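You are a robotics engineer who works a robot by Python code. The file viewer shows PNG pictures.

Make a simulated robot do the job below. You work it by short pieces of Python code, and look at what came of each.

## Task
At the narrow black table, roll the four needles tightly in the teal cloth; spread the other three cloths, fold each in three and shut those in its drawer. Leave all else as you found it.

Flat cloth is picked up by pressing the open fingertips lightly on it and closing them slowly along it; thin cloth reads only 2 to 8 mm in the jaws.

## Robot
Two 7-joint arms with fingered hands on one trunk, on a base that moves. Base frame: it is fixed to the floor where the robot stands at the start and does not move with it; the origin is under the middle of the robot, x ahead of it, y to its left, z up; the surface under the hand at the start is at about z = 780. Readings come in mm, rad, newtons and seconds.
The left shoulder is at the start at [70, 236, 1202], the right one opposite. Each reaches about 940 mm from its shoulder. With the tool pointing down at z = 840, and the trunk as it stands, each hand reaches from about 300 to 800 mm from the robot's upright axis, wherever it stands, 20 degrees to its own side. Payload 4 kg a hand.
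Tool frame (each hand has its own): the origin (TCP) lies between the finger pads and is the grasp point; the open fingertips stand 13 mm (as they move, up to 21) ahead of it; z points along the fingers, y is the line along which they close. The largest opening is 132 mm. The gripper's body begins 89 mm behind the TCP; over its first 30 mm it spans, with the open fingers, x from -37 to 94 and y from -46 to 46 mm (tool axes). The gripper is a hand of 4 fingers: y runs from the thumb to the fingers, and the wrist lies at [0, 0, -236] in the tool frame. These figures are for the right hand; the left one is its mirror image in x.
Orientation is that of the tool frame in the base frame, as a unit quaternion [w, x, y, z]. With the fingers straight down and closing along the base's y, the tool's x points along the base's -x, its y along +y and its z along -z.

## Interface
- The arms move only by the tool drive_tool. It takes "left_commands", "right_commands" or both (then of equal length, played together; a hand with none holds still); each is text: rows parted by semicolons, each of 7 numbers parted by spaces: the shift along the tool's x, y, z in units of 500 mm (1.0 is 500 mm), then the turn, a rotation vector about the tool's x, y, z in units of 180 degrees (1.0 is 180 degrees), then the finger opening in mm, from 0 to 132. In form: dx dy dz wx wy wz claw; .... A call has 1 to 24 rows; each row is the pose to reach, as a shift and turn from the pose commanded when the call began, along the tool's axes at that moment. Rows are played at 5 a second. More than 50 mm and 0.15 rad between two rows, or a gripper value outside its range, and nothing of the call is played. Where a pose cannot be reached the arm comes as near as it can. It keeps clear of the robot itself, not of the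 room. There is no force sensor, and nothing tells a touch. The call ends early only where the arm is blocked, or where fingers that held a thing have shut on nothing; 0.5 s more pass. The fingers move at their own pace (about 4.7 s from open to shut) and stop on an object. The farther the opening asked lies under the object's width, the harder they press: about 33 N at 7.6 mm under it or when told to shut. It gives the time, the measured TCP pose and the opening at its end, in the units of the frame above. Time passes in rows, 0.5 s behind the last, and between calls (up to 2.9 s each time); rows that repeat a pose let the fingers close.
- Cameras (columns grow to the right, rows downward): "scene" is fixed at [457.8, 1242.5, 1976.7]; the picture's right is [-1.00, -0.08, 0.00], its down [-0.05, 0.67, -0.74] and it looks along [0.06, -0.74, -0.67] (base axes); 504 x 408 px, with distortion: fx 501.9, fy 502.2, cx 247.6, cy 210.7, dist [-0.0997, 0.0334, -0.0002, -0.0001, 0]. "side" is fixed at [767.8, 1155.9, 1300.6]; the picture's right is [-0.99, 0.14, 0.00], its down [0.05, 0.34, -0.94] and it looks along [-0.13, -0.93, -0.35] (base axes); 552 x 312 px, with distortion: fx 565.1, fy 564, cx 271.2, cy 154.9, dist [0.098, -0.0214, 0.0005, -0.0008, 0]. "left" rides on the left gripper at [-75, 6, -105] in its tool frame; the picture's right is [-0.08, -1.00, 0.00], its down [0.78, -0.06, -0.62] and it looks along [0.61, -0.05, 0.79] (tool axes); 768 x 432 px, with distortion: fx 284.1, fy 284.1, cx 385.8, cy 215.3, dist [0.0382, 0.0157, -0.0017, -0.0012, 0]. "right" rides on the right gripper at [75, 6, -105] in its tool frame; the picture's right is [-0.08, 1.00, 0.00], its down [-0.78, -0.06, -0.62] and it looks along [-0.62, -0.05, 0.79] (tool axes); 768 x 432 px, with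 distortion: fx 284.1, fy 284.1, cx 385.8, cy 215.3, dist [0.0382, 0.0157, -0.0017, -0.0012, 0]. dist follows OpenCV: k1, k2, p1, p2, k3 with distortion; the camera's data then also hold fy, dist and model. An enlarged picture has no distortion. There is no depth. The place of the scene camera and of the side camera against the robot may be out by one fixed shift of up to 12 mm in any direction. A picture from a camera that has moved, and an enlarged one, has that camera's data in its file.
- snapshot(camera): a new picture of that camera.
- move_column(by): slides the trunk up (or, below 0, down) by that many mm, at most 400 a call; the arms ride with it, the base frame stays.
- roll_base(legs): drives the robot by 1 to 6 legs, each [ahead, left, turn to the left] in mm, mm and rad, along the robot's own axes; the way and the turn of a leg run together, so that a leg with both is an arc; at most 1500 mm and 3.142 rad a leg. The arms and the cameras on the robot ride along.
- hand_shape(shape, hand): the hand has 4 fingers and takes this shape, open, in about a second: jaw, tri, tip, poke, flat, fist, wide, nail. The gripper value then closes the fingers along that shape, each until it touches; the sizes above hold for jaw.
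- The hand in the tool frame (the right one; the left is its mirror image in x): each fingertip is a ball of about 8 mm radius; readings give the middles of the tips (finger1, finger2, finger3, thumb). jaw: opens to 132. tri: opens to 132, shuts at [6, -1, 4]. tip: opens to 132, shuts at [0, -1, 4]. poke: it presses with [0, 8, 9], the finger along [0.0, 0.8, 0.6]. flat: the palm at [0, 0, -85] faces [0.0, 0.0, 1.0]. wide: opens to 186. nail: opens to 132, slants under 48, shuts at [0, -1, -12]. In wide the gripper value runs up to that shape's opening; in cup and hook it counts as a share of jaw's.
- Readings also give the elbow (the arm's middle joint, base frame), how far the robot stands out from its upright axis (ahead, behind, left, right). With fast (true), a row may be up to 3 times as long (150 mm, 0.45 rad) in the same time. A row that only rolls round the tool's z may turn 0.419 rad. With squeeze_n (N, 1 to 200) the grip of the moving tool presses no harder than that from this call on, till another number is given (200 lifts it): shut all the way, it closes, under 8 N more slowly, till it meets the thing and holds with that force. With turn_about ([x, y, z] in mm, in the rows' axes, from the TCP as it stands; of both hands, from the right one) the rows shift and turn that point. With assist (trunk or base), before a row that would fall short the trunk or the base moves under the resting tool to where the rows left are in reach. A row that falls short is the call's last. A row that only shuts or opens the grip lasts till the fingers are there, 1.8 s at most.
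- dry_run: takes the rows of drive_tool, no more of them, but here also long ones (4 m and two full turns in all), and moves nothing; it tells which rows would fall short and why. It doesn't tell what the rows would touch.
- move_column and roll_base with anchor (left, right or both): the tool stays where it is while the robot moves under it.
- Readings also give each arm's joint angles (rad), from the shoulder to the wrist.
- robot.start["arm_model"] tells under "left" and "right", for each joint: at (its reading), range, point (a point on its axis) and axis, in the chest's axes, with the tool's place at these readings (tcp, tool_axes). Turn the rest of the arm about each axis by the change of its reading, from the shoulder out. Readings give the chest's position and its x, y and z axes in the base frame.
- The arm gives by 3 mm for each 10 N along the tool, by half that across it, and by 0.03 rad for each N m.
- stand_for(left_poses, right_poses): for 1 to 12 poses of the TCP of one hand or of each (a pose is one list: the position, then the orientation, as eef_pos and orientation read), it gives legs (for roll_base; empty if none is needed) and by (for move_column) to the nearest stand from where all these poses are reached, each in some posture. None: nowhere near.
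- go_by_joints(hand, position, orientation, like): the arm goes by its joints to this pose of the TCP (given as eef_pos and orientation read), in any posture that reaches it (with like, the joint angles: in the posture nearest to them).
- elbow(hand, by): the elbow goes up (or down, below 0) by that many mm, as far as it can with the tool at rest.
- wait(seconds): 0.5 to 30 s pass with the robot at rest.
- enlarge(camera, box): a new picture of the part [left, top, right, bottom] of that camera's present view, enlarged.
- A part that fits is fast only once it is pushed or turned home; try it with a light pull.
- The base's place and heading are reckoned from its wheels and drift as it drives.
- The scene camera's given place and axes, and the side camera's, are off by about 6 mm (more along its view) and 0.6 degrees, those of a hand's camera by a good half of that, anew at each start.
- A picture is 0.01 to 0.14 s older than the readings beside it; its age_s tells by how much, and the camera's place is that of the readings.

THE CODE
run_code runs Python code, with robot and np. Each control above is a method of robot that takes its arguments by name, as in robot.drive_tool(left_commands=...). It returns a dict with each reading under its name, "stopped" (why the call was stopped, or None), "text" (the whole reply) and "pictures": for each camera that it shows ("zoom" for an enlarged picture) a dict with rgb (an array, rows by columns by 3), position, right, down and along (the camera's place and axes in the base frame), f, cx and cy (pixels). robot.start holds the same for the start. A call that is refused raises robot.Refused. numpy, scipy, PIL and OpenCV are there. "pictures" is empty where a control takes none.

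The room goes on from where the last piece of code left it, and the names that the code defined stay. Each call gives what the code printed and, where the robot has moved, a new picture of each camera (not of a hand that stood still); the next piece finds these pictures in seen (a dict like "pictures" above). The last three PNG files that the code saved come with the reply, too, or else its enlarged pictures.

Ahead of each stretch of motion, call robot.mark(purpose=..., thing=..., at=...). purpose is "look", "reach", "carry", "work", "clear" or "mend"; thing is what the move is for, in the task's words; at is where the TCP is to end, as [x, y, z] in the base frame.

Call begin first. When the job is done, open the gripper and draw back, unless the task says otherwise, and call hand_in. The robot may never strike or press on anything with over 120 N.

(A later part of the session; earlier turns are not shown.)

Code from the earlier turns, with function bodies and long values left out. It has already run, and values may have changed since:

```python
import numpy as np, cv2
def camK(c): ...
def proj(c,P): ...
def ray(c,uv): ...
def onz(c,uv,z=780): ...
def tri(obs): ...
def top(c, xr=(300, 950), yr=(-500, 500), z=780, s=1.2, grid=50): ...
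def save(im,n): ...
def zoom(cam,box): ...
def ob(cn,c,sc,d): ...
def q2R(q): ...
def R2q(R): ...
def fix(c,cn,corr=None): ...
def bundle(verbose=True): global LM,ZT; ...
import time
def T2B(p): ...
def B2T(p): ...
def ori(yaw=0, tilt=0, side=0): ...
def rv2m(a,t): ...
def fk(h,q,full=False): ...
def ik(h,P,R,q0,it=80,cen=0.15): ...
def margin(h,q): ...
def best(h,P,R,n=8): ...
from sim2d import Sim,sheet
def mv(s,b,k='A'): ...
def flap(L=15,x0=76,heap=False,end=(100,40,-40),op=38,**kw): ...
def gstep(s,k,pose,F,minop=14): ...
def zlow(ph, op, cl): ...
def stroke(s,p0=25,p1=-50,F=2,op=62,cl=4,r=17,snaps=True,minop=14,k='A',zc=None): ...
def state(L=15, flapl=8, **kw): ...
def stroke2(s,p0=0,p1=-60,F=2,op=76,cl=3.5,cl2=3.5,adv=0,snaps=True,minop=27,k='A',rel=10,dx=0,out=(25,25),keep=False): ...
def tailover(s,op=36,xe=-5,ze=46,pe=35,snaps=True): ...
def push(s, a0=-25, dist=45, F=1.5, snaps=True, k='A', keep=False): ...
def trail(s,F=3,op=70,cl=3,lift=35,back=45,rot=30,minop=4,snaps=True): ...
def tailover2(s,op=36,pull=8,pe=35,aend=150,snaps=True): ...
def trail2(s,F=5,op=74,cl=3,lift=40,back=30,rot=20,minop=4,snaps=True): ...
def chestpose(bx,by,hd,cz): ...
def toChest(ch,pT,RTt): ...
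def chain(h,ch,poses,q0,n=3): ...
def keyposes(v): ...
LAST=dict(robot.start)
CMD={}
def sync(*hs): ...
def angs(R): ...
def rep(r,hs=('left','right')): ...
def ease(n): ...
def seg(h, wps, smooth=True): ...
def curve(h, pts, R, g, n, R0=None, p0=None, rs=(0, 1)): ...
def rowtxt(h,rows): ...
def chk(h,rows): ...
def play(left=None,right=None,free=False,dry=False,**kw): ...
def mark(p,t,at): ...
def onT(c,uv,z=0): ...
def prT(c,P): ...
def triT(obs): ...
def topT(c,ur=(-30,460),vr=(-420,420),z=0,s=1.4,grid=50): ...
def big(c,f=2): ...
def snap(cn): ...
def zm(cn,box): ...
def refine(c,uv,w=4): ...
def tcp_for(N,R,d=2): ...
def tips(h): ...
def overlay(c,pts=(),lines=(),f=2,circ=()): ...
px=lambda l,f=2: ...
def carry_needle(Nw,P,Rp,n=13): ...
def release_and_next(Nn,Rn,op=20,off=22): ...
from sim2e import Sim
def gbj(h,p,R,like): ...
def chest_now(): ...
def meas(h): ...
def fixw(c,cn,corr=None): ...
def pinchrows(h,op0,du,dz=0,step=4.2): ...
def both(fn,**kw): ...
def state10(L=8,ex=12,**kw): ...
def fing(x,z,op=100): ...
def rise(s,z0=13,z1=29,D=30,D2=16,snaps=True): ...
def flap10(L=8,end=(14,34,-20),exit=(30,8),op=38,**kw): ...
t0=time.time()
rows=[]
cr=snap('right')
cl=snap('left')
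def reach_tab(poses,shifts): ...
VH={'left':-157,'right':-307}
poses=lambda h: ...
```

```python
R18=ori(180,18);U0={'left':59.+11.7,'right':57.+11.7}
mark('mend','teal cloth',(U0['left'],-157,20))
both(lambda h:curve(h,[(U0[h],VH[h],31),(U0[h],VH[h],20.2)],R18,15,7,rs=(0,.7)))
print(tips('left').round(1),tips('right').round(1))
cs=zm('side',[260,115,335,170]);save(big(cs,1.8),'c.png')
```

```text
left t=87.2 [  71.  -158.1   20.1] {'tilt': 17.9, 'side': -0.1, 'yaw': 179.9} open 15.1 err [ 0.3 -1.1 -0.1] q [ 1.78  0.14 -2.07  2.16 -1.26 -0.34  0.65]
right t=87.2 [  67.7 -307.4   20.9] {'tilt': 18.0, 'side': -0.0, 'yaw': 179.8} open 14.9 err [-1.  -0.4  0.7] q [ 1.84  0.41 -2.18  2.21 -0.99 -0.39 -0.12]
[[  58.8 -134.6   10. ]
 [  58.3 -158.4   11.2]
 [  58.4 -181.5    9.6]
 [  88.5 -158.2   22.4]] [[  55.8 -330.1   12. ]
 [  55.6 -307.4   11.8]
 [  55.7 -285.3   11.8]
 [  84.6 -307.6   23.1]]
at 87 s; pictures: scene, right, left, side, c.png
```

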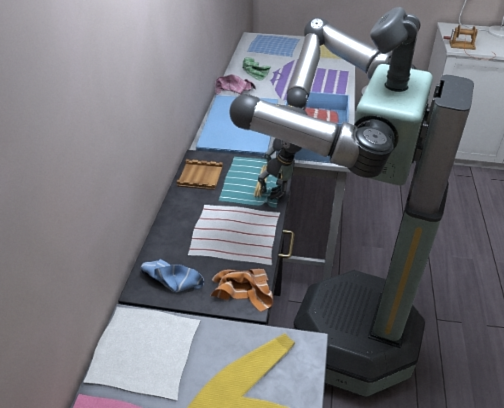

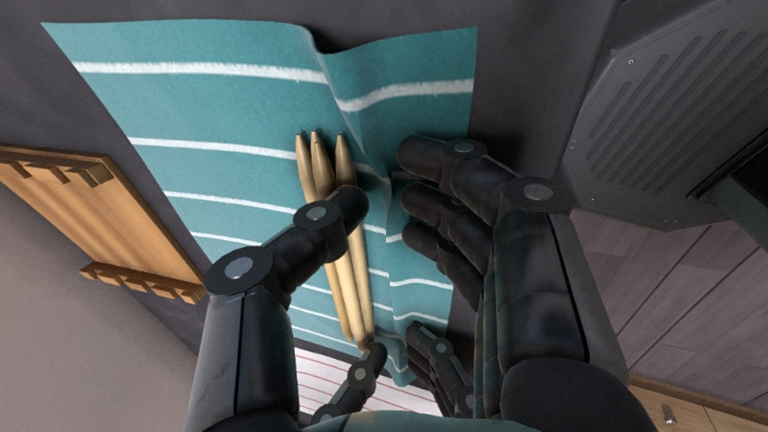

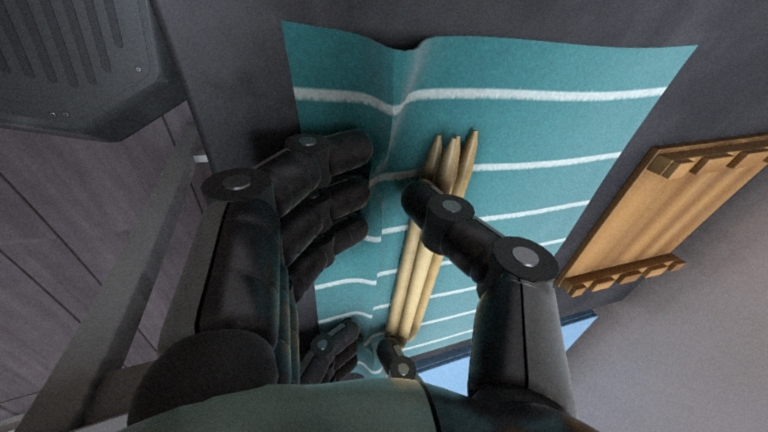

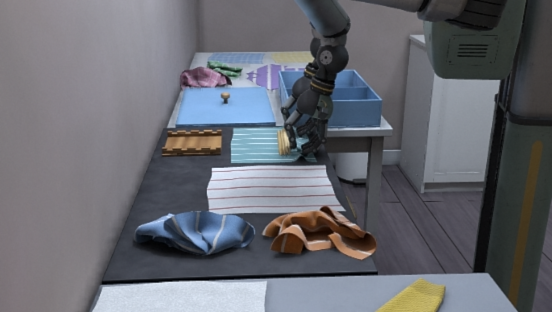

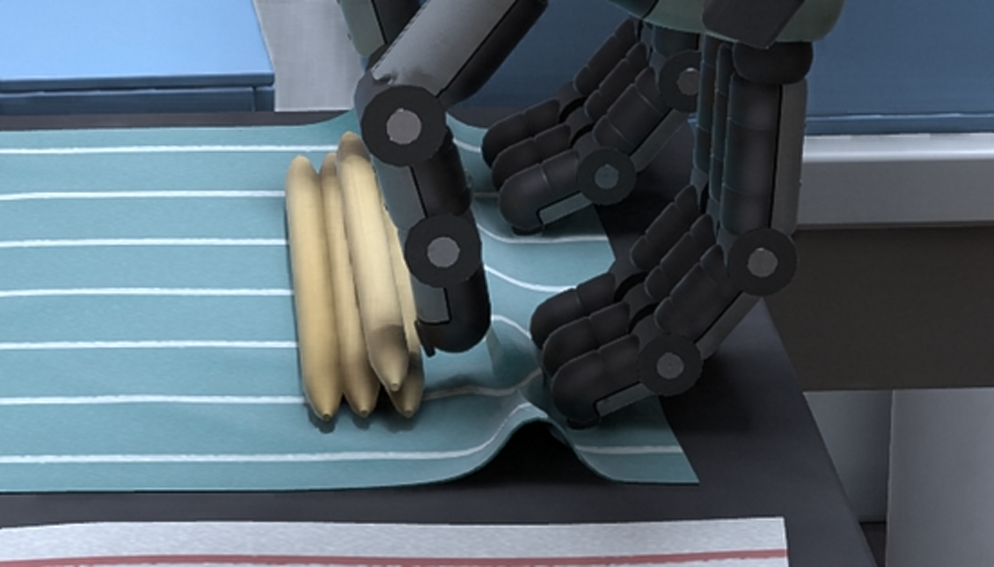

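```python
DZ={'left':-1.5,'right':-.8}
mk=lambda h:seg(h,[(CMD[h][0]+[0,0,DZ[h]],None,None,1)])+curve(h,[CMD[h][0]+[-51,0,DZ[h]]],None,None,10,p0=CMD[h][0]+[0,0,DZ[h]])
r=both(mk,dry=True)
if 'every row is in reach' in r['text']:
    mark('work','teal cloth',CMD['left'][0]+[-51,0,-1])
    both(mk)
    print(tips('left').round(1),tips('right').round(1))
    cs=zm('side',[270,115,345,175]);save(big(cs,1.8),'c.png')
```

```text
{'left': array([6.324, 0.   ]), 'right': array([6.324, 0.   ])} 11
every row is in reach
left fingertips at the last pose, as now bent (base frame): [[438.0, -152.0, 806.0], [436.0, -175.0, 806.0], [435.0, -198.0, 805.0], [466.0, -177.0, 817.0]]
right fingertips at the last pose, as now bent (base frame): [[422.0, -347.0, 808.0], [424.0, -324.0, 808.0], [427.0, -301.0, 808.0], [453.0, -327.0, 820.0]]
left t=89.9 [  20.6 -157.6   19.9] {'tilt': 18.0, 'side': 0.2, 'yaw': 180.0} open 15.7 err [ 0.9 -0.6  1.2] q [ 1.81  0.   -2.09  2.26 -1.26 -0.34  0.88]
right t=89.9 [  17.9 -307.1   21.4] {'tilt': 18.2, 'side': 0.1, 'yaw': 179.8} open 15.9 err [ 0.2 -0.1  2. ] q [ 1.84  0.4  -2.2   2.36 -1.03 -0.49  0.02]
[[   6.8 -134.1   10.1]
 [   7.9 -157.8   11. ]
 [   7.9 -180.5   10. ]
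 [  38.1 -157.7   22.2]] [[   4.7 -330.5   11.4]
 [   4.5 -306.6   12. ]
 [   4.  -284.6   11.7]
 [  34.8 -307.3   23.7]]
at 90 s; pictures: scene, right, left, side, c.png
```

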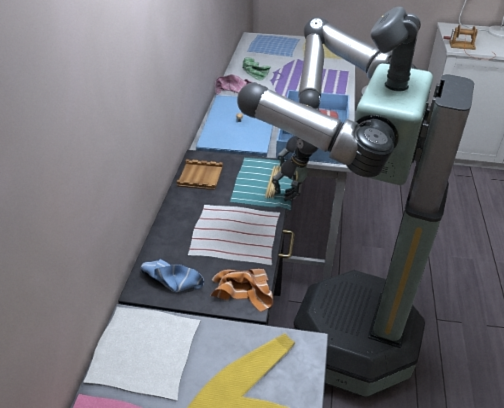

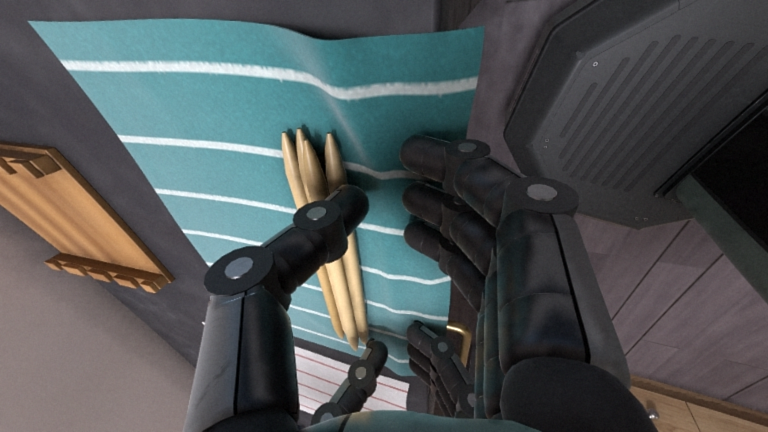

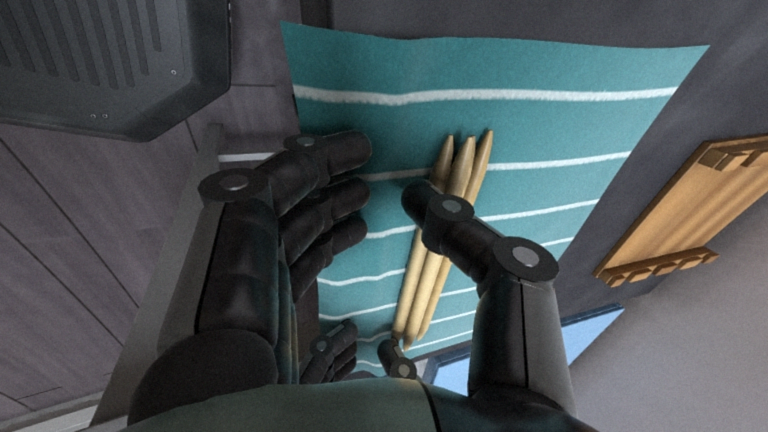

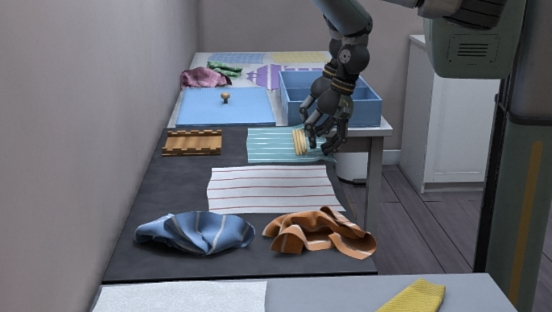

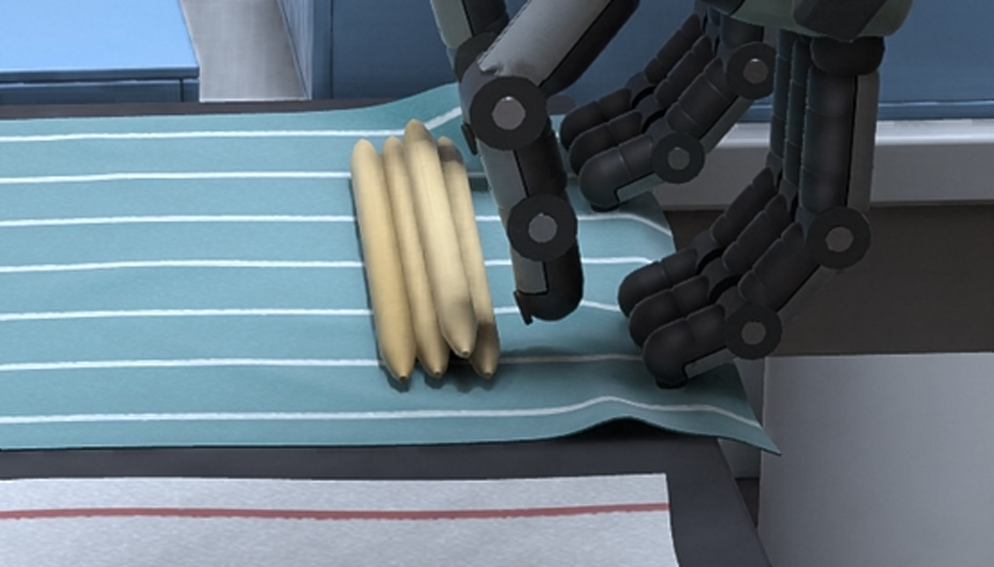

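```python
cr=snap('right');cl=snap('left')
save(np.hstack([topT(cl,(-40,120),(-260,-70),5,3.6,10),topT(cr,(-40,120),(-400,-210),5,3.6,10)]),'a.png')
for nm,c_,pts in(('L',cl,[(450,135),(472,137),(489,129)]),('R',cr,[(331,132),(299,128),(284,132)])): print(nm,onT(c_,pts,7).round(1).tolist())
print([triT([(cs,px(a,1.8)),(cl,b)]) for a,b in(((488,373),(450,135)),((466,354),(472,137)),((403,376),(489,129)),((780,455),(280,22)))])
print(onT(cs,px([(437,374)],1.8),7))
```

```text
L [[58.0, -130.1, 7.0], [70.8, -131.9, 7.0], [79.3, -128.3, 7.0]]
R [[47.9, -334.1, 7.0], [64.5, -335.2, 7.0], [73.6, -332.7, 7.0]]
[(array([  57.4, -129.7,    7.8]), [0.1, 0.1]), (array([  64.1, -127.9,   14.5]), [0.7, 0.7]), (array([  79.8, -128.5,    7.3]), [0.6, 0.6]), (array([-13.7, -91.1,  -2.1]), [1.3, 1.3])]
[[  70.78  -131.727    7.   ]]
at 90 s; pictures: a.png
```

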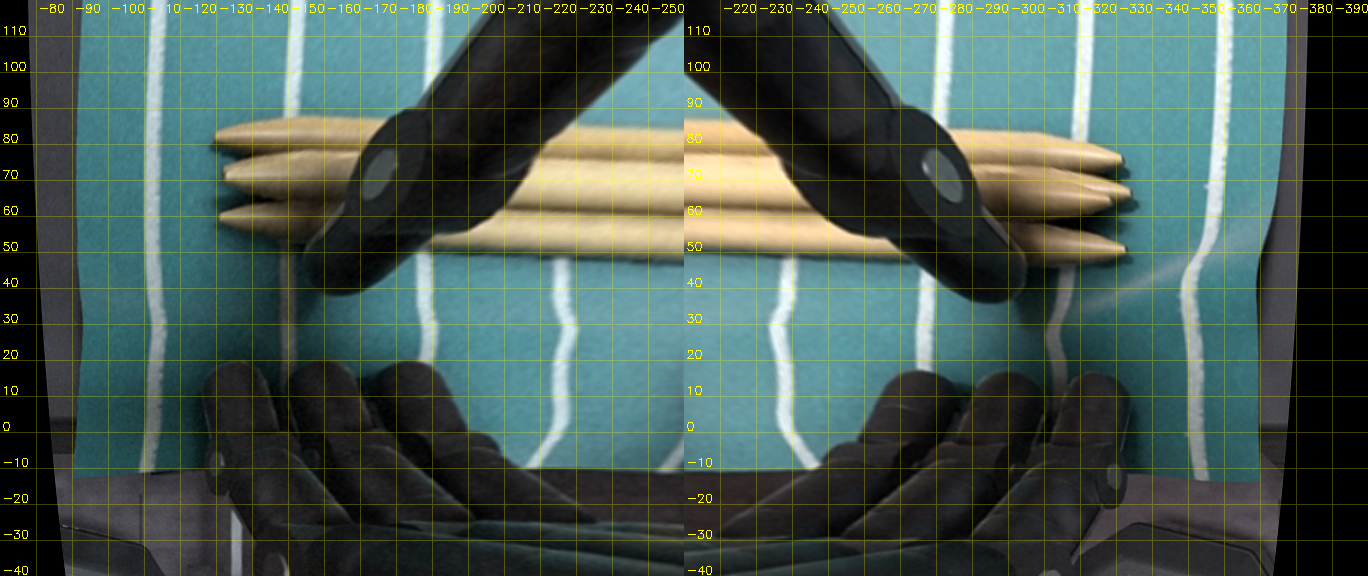

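```python
Rm=ori(180,-5);offT=Rm@np.array([0,-33.9,3.2])
def thumbstroke(h,xf,a0,a1,rho=11.6,zc=7.):
    th=np.radians(np.linspace(a0,a1,9));v=VH[h]
    TP=[np.array([xf-13.2*(t-th[0])+rho*np.cos(t)+.2,v,zc+rho*np.sin(t)+.7]) for t in th]
    for p in TP[:2]:p[2]=max(p[2],14.4)
    s0=TP[0]+[6,0,.3]
    rows=curve(h,[CMD[h][0]+[3,0,14],(xf-offT[0]-4,v,42),s0+[2,0,12]-offT,s0-offT],Rm,50,10,rs=(0,.7))+[(TP[0]+[3,0,0]-offT,Rm,50)]+[(p-offT,Rm,50) for p in TP]+[(TP[-1]+[1,0,6]-offT,Rm,50),(TP[-1]+[1,0,17]-offT,Rm,50)]
    return rows
mark('work','needles',(35,-157,25))
rl,rr=thumbstroke('left',79.0,32,101),thumbstroke('right',74.6,42,96)
print(chk('left',rl),len(rl))
play(left=rl,right=rr,free=True)
cs=zm('side',[270,115,345,175]);save(big(cs,1.8),'c.png')
cr=snap('right');cl=snap('left')
save(np.hstack([topT(cl,(-40,120),(-260,-70),6,3.6,10),topT(cr,(-40,120),(-400,-210),6,3.6,10)]),'a.png')
```

```text
[11.     0.057] 22
left t=94.9 [  28.7 -157.8   42. ] {'tilt': -4.9, 'side': 0.1, 'yaw': 180.0} open 50.2 err [ 0.1 -0.8 -0.2] q [ 1.81  0.29 -2.    2.1  -1.11  0.09  0.43]
right t=94.9 [  28.4 -307.4   42.2] {'tilt': -5.0, 'side': 0.1, 'yaw': 179.8} open 50.0 err [-0.3 -0.4 -0.2] q [ 1.89  0.39 -2.12  2.06 -1.08  0.15 -0.19]
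at 95 s; pictures: scene, right, left, side, c.png, a.png
```

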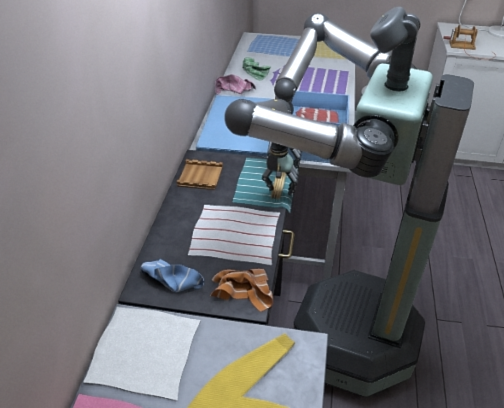

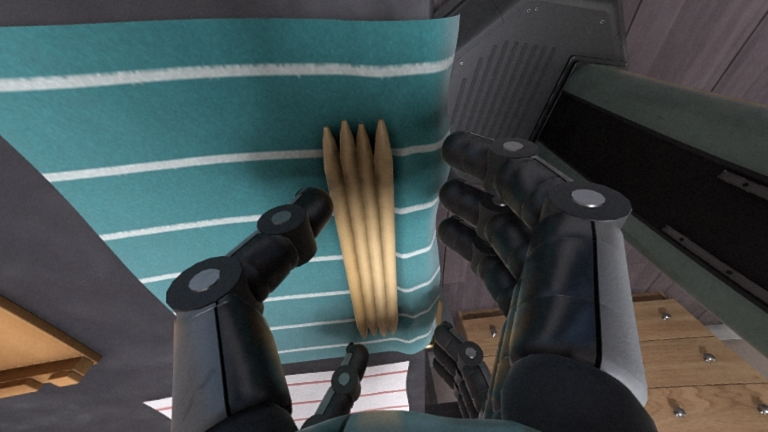

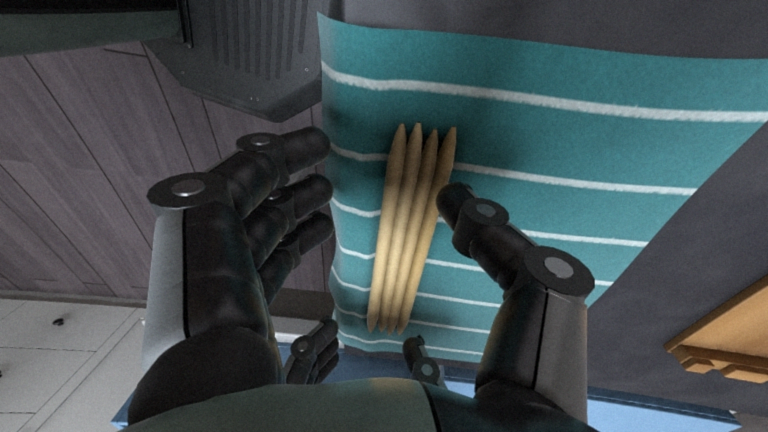

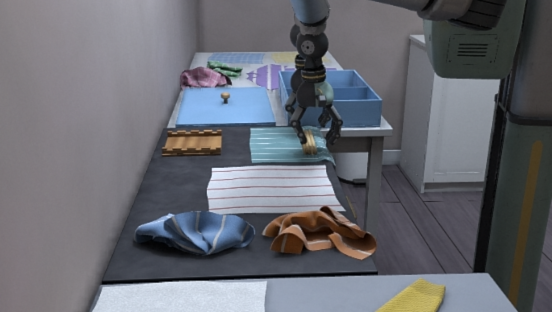

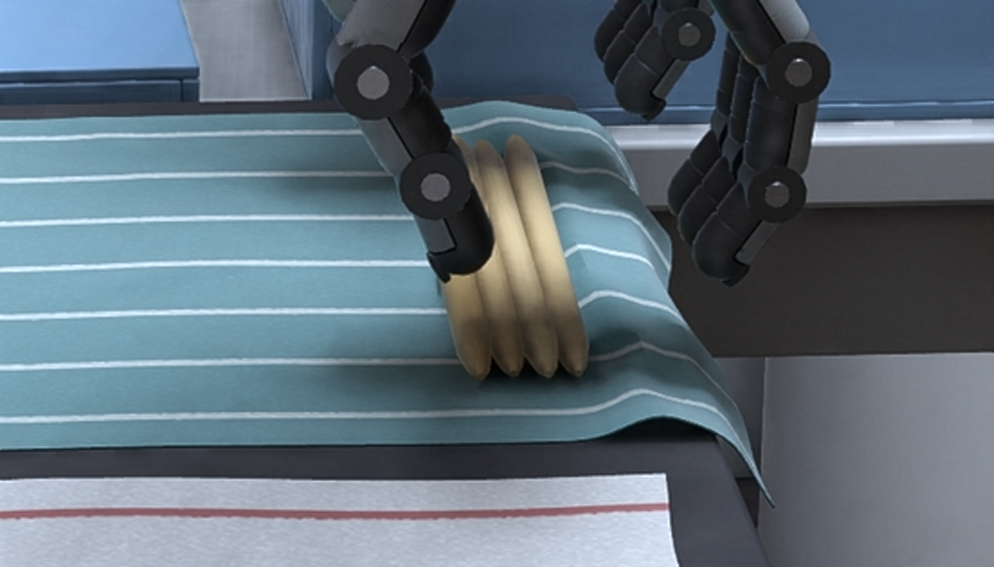

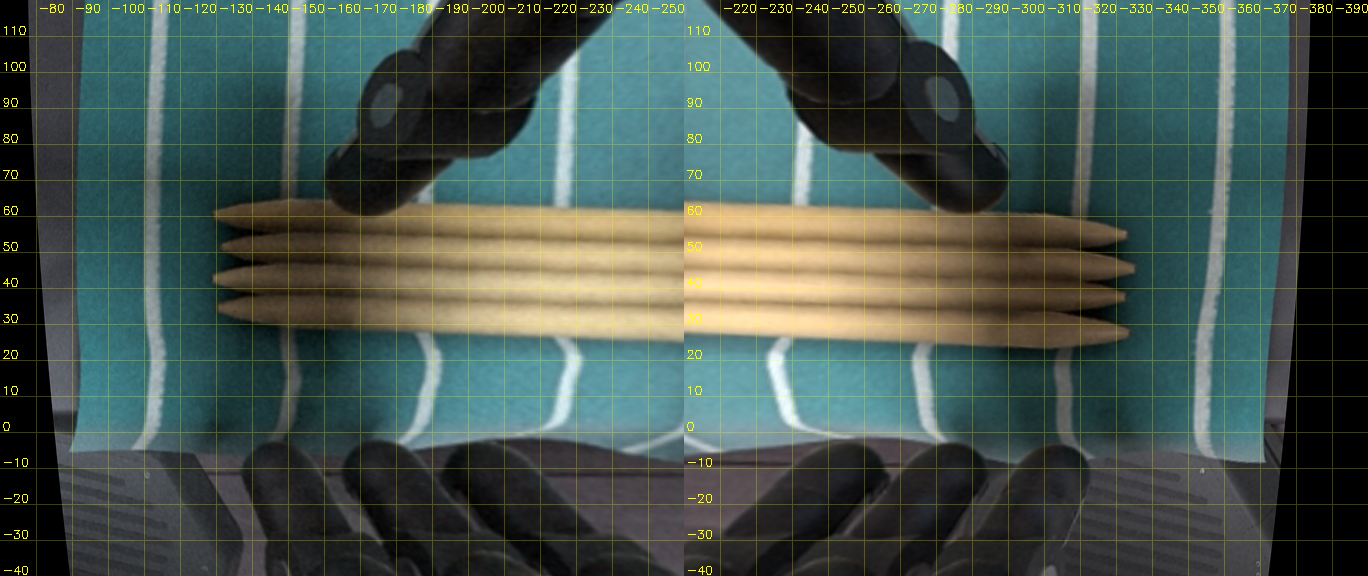

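```python
print(triT([(cs,px((773,505),1.8)),(cl,(317,12))]))
a=zm('scene',[262,150,312,215]);b=zm('side',[305,122,345,175])
print(a['f'],b['f'])
L_=[((0,-380,0),(0,-60,0)),((0,-380,-20),(0,-60,-20))]
save(overlay(a,[(-10,v,-15) for v in(-92,-157,-232,-307,-370)],L_,2),'a.png');save(overlay(b,[(-10,v,-15) for v in(-92,-157,-232,-307,-370)],L_,2.3),'b.png')
```

```text
(array([-12.6, -91.1, -16.6]), [1.1, 1.1])
3144.8 3346.6
at 95 s; pictures: a.png, b.png
```

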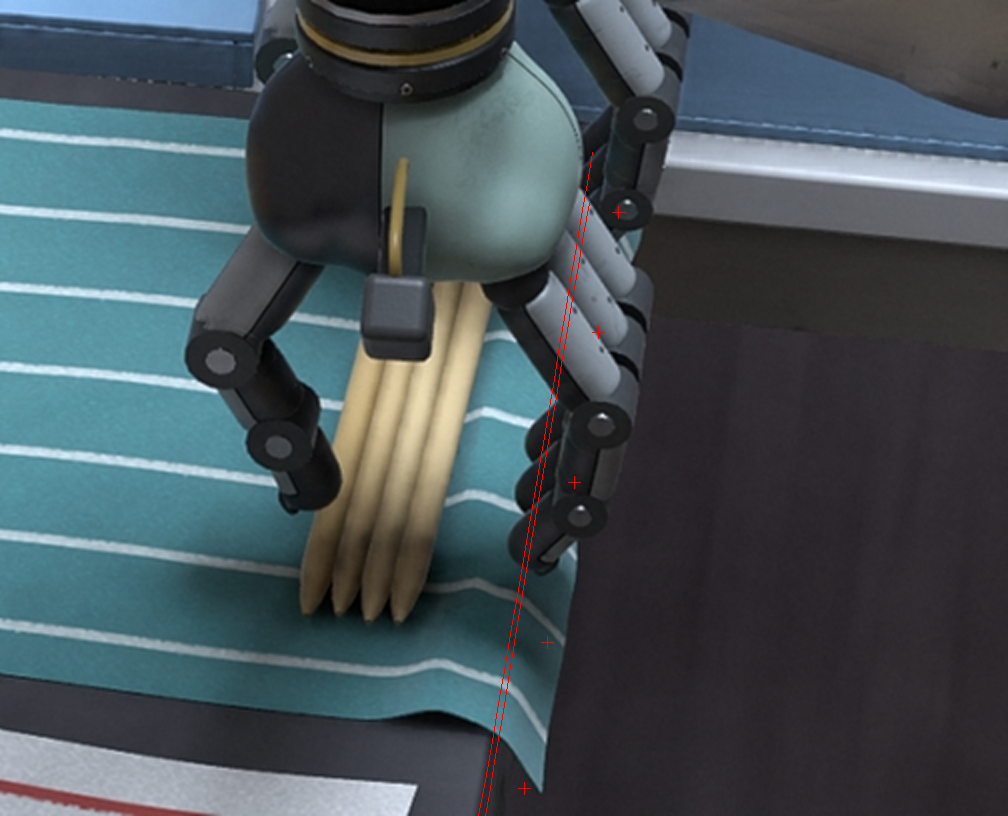

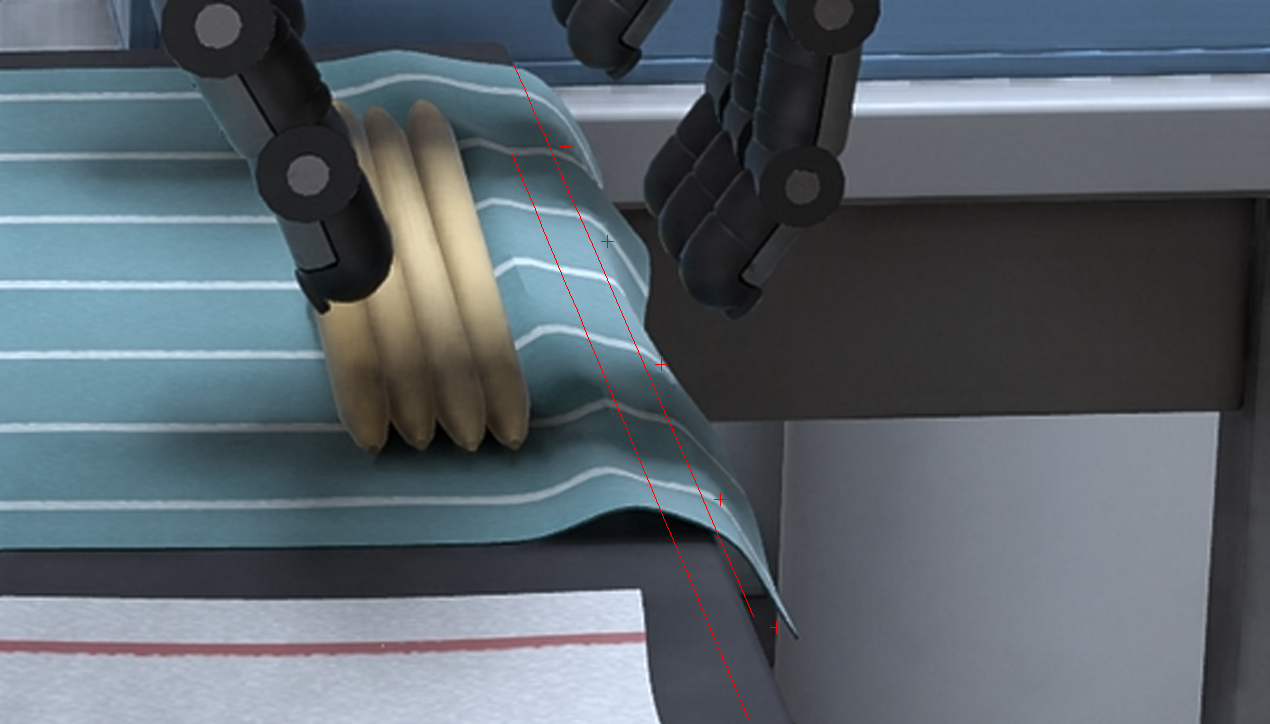

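```python
def ftcp(h,u,zf,R,op): return np.array([u,VH[h],zf])-R@np.array([0,8+op/2,5.])
RS=ori(180,30);OPS=90
def dive(h):
    F=lambda u,zf:ftcp(h,u,zf,RS,OPS)
    return curve(h,[F(-36,14),F(-35,-15),F(-31,-28.5),F(-22,-29.5),F(-11,-29.5)],RS,OPS,16,rs=(0,.5))
rl=dive('left')
for p,R,g in rl[::2]: print((p+R@[0,53,5]).round(),(p+R@[0,-54,3.5]).round())
r=both(dive,dry=True)
```

```text
[ -29. -158.   39.] [  78. -158.   39.]
[ -39. -157.   32.] [  67. -157.   49.]
[ -42. -157.   24.] [  60. -157.   57.]
[ -38. -157.    7.] [  58. -157.   54.]
[ -35. -157.  -13.] [  57. -157.   41.]
[ -32. -157.  -27.] [  60. -157.   28.]
[ -23. -157.  -29.] [  69. -157.   25.]
[ -14. -157.  -30.] [  78. -157.   25.]
{'left': array([8.644, 0.076]), 'right': array([8.621, 0.076])} 16
every row is in reach
left fingertips at the last pose, as now bent (base frame): [[437.0, -151.0, 777.0], [435.0, -174.0, 777.0], [433.0, -197.0, 777.0], [492.0, -179.0, 812.0]]
right fingertips at the last pose, as now bent (base frame): [[423.0, -347.0, 779.0], [425.0, -324.0, 779.0], [427.0, -301.0, 779.0], [482.0, -329.0, 814.0]]
at 95 s; pictures: scene, side
```

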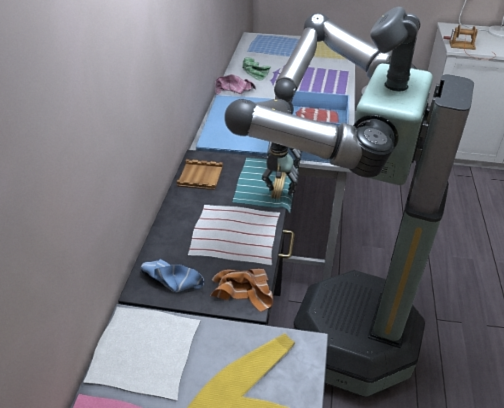

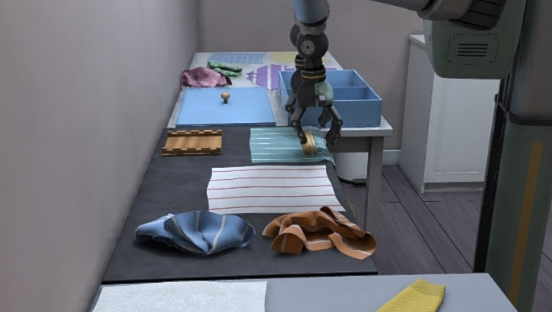

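```python
mark('reach','teal cloth',ftcp('left',-11,-29.5,RS,OPS))
both(dive,free=True)
print(tips('left').round(1),tips('right').round(1))
b=zm('side',[290,110,370,190]);save(overlay(b,[],L_,2.2,[(p,8) for p in tips('left')]),'b.png')
```

```text
left t=98.6 [  32.3 -157.5    1.3] {'tilt': 29.9, 'side': 0.0, 'yaw': -179.7} open 88.6 err [-0.1 -0.5 -0. ] q [ 1.83 -0.26 -2.25  2.24 -1.31 -0.48  1.16]
right t=98.6 [  32.1 -307.9    0.8] {'tilt': 30.0, 'side': -0.2, 'yaw': -179.9} open 88.3 err [-0.3 -0.9 -0.5] q [ 1.66  0.43 -2.18  2.36 -1.12 -0.86  0.04]
[[ -12.2 -134.8  -29. ]
 [ -11.2 -158.5  -29.6]
 [ -11.7 -181.   -28.8]
 [  81.3 -157.5   25. ]] [[ -11.3 -331.   -30.9]
 [ -11.3 -308.5  -29.5]
 [ -10.5 -284.4  -31.5]
 [  80.5 -308.4   24.7]]
at 99 s; pictures: scene, right, left, side, b.png
```

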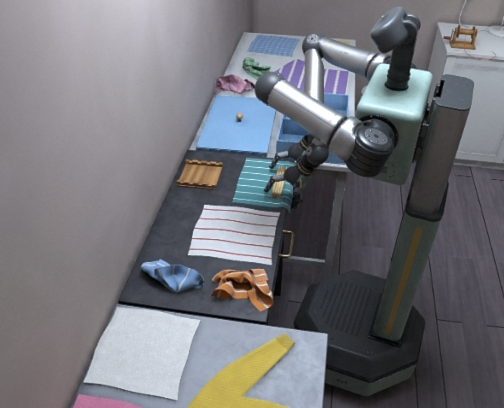

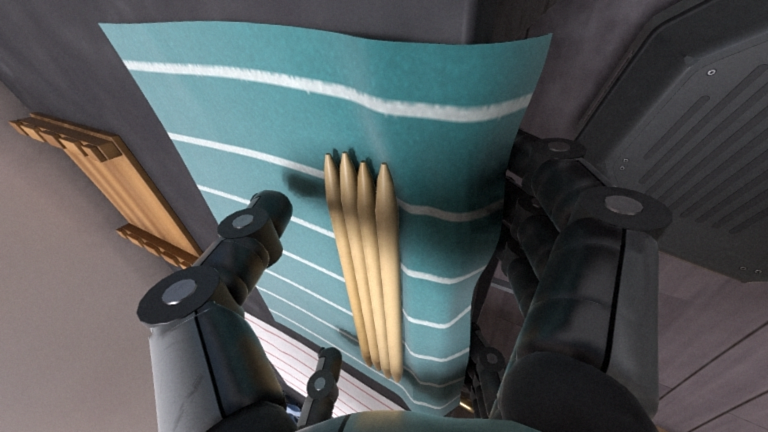

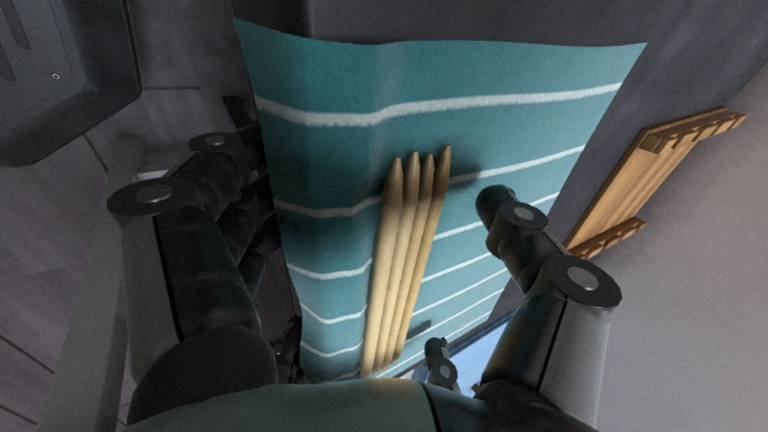

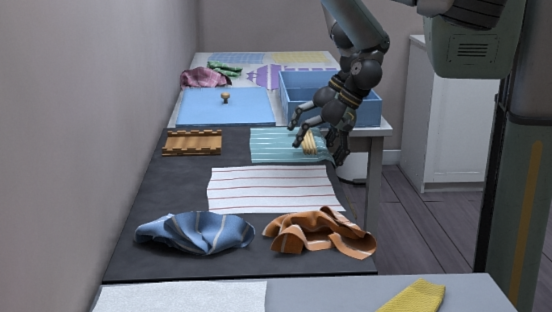

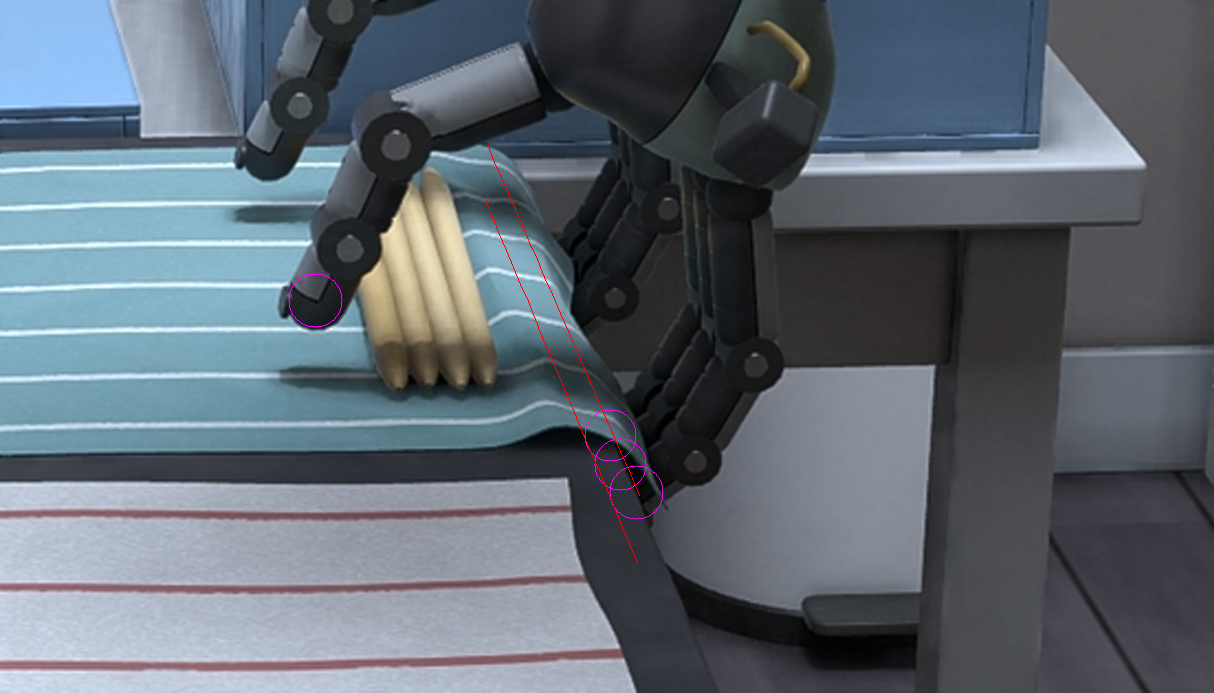

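```python
PT=[(-11,-25,88),(-11.5,-21,88),(-13.5,-15,84),(-14.5,-9,80),(-14,-3,75),(-12.5,3,70),(-10,8,65),(-7,12,60),(-5,13.5,55),(-4,14,50)]
mark('work','teal cloth',ftcp('left',-4,14,RS,50))
both(lambda h:[(ftcp(h,u,zf,RS,op),RS,op) for u,zf,op in PT],free=True)
print(tips('left').round(1),tips('right').round(1))
b=zm('side',[290,110,370,175]);save(big(b,2.),'b.png')
```

```text
left t=101.7 [  21.9 -157.    34.9] {'tilt': 29.9, 'side': -0.1, 'yaw': 179.7} open 49.7 err [-0.2 -0.   0.1] q [ 1.9  -0.25 -2.16  2.32 -1.35 -0.4   1.21]
right t=101.7 [  22.7 -306.3   35. ] {'tilt': 29.9, 'side': -0.1, 'yaw': -179.9} open 50.2 err [0.6 0.7 0.2] q [ 1.74  0.4  -2.13  2.45 -1.23 -0.79  0.19]
[[  -4.  -134.2   14.6]
 [  -4.  -156.9   14.1]
 [  -4.2 -180.2   14.5]
 [  54.1 -156.8   48.9]] [[  -4.8 -329.2   13.7]
 [  -4.9 -305.3   13.5]
 [  -3.2 -283.    14.5]
 [  53.8 -306.3   49.1]]
at 102 s; pictures: scene, right, left, side, b.png
```

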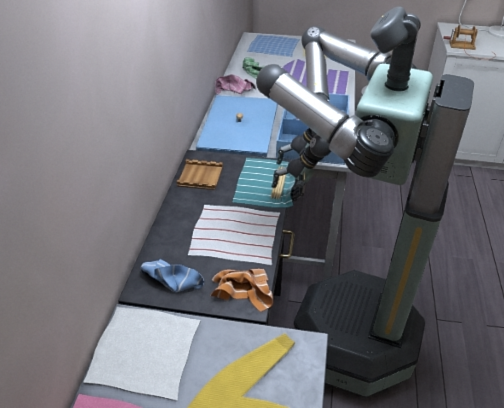

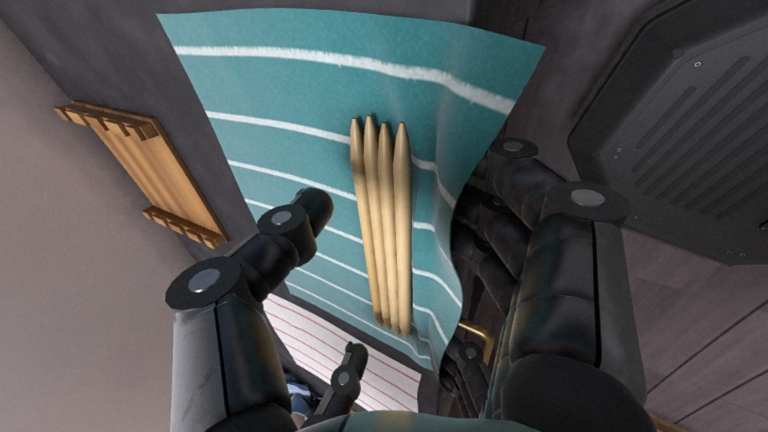

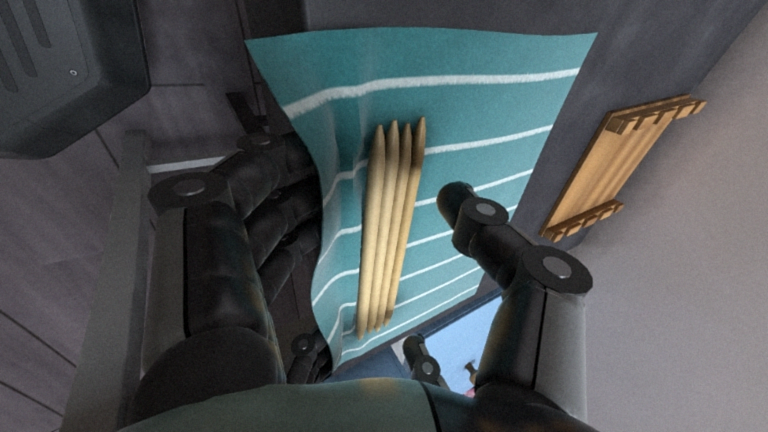

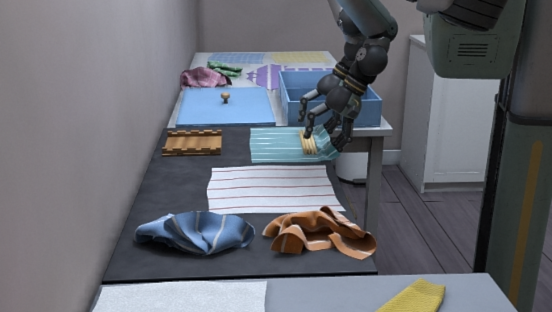

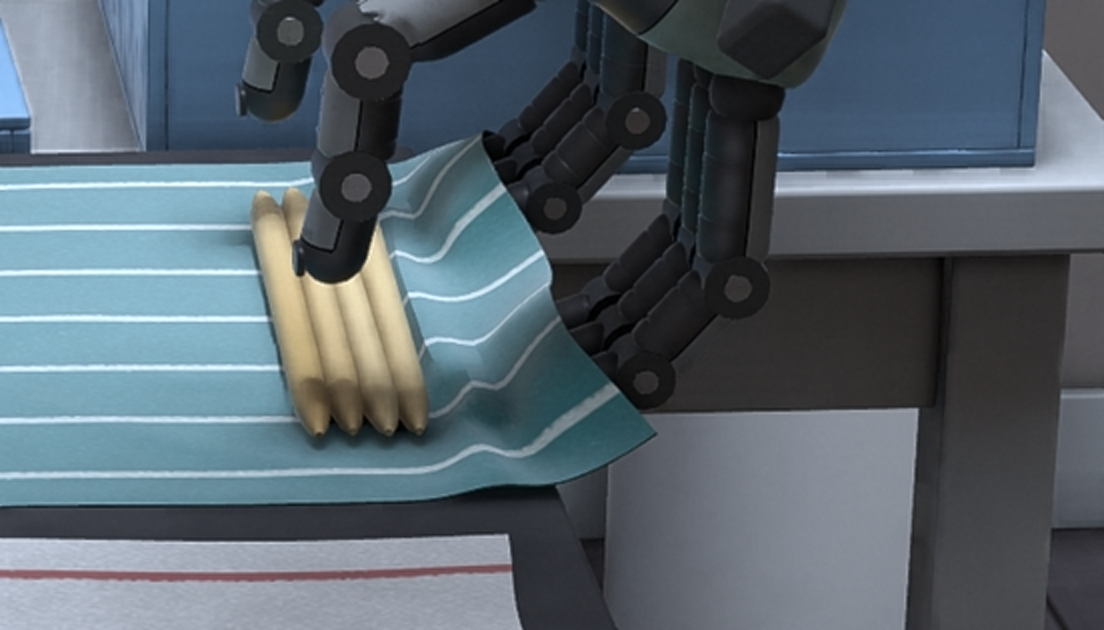

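```python
PT=[(-4,14,45),(-3.5,14,40),(-3,14,35),(-2.5,14,30),(-2,14,25),(-2,14,20),(-1.5,14,15)]
mk=lambda h:[(ftcp(h,u,zf,RS,op),RS,op) for u,zf,op in PT]+[(ftcp(h,-1,14,RS,o),RS,0) for o in(10,5,1,1,1)]
mark('reach','teal cloth',ftcp('left',-1,14,RS,1))
both(mk,free=True,squeeze_n=12)
print(LAST['left_fingertips'],LAST['right_fingertips'])
b=zm('side',[290,110,370,175]);save(big(b,2.),'b.png')
```

```text
left t=104.6 [   3.7 -157.7   22. ] {'tilt': 30.4, 'side': 0.2, 'yaw': -179.8} open 0.0 err [-0.1 -0.7 -0.6] q [ 1.86 -0.34 -2.18  2.31 -1.38 -0.41  1.31]
right t=104.6 [   3.6 -307.3   23. ] {'tilt': 29.9, 'side': -0.1, 'yaw': -179.9} open 0.0 err [-0.3 -0.3  0.4] q [ 1.7   0.37 -2.18  2.48 -1.26 -0.86  0.27]
[[-22.1, 4.8, 5.4], [-0.3, 6.7, 5.7], [22.9, 1.2, 6.2], [0.3, -8.4, 3.8]] [[23.5, 0.1, 6.1], [-0.2, 5.2, 6.2], [-22.7, 1.8, 5.0], [-0.4, -11.4, 5.0]]
at 105 s; pictures: scene, right, left, side, b.png
```

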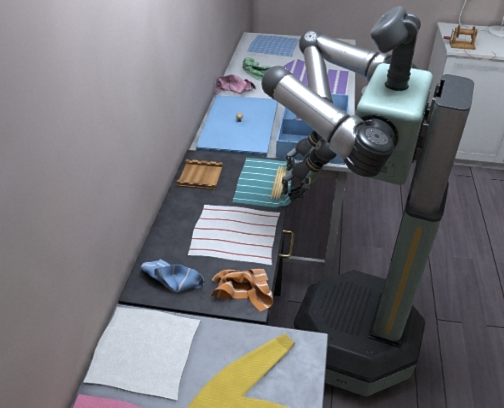

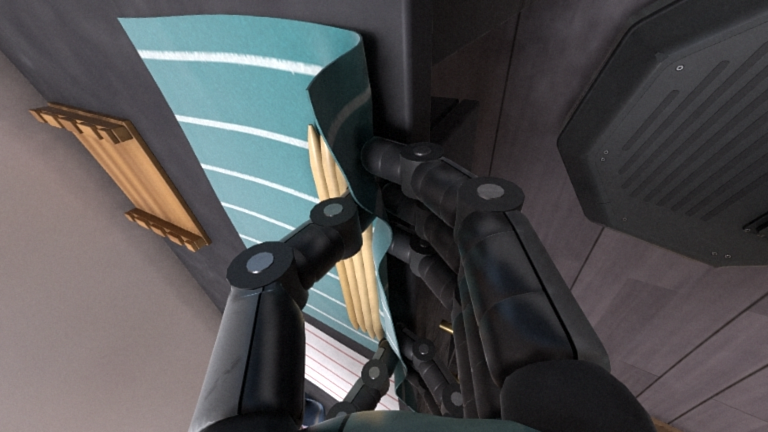

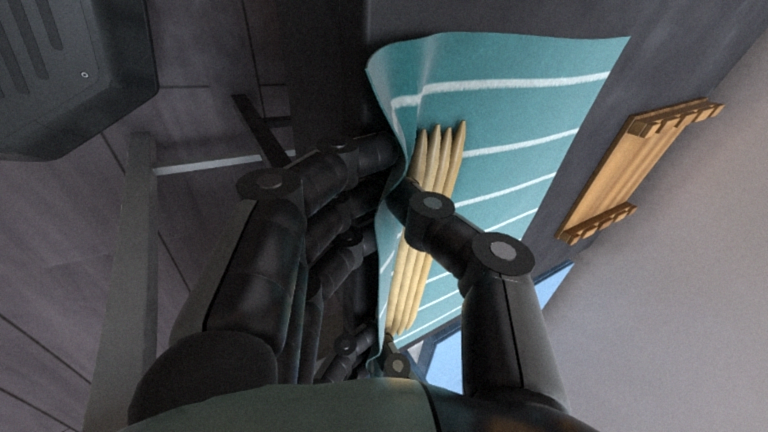

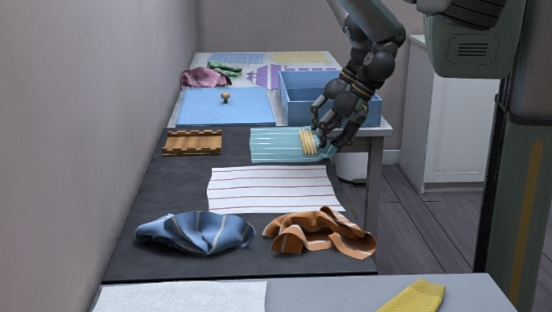

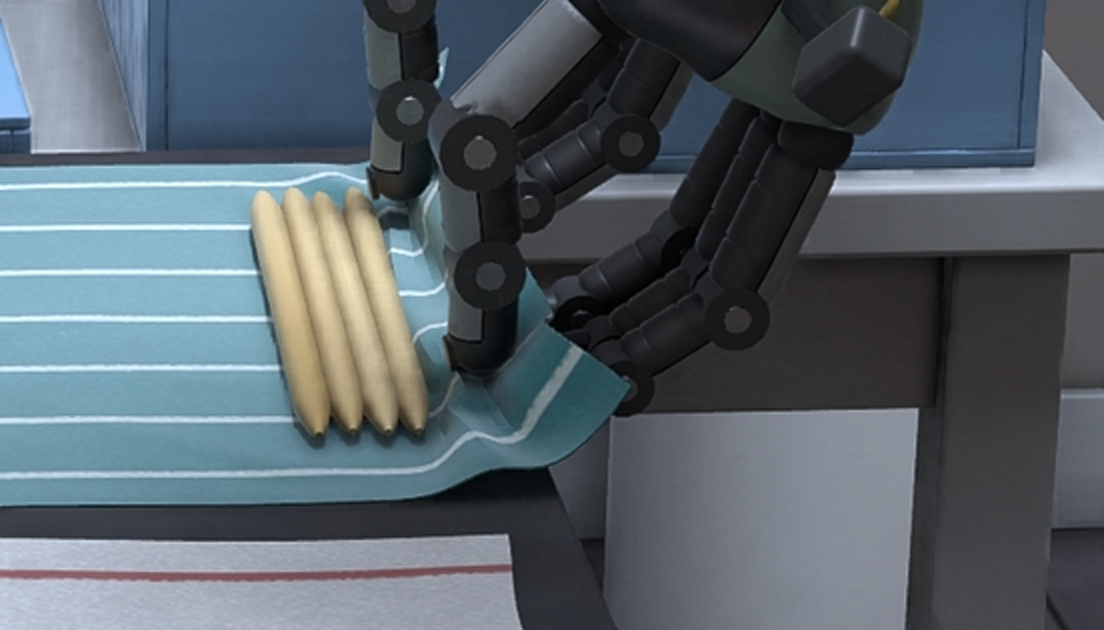

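```python
UR={'left':33.3,'right':28.6}
def ptcp(h,u,zf,R): return np.array([u,VH[h],zf])-R@np.array([0,-1,5.])
def flaprows(h):
    K=np.array([(7.,18,30),(UR[h]-18,27,22),(UR[h]-8,32,12),(UR[h]+3,31,3),(UR[h]+13,27.5,-4)])
    from scipy.interpolate import PchipInterpolator as PC
    f=PC(np.linspace(0,1,5),K);out=[]
    for s_ in ease(10):
        u,zf,t=f(s_);R=ori(180,t);out.append((ptcp(h,u,zf,R),R,0))
    return out
mark('work','teal cloth',flaprows('left')[-1][0])
both(flaprows,free=True)
print(tips('left').round(1),tips('right').round(1))
b=zm('side',[280,115,345,170]);save(big(b,2.),'b.png')
```

```text
left t=107.3 [  45.6 -156.7   33. ] {'tilt': -4.3, 'side': -0.3, 'yaw': 180.0} open 0.0 err [-0.1  0.3  0.4] q [ 1.86  0.27 -2.1   2.06 -1.02  0.11  0.4 ]
right t=107.3 [  40.6 -305.7   32.6] {'tilt': -3.8, 'side': 0.4, 'yaw': 179.8} open 0.0 err [-0.4  1.3  0. ] q [ 1.78  0.42 -2.01  2.01 -1.18  0.09 -0.25]
[[  49.3 -134.2   28.9]
 [  36.6 -156.3   26.4]
 [  48.6 -180.6   29.2]
 [  52.4 -157.1   28.7]] [[  45.9 -328.5   28.5]
 [  33.2 -305.4   25. ]
 [  41.6 -282.5   29.6]
 [  49.7 -305.8   28.2]]
at 107 s; pictures: scene, right, left, side, b.png
```

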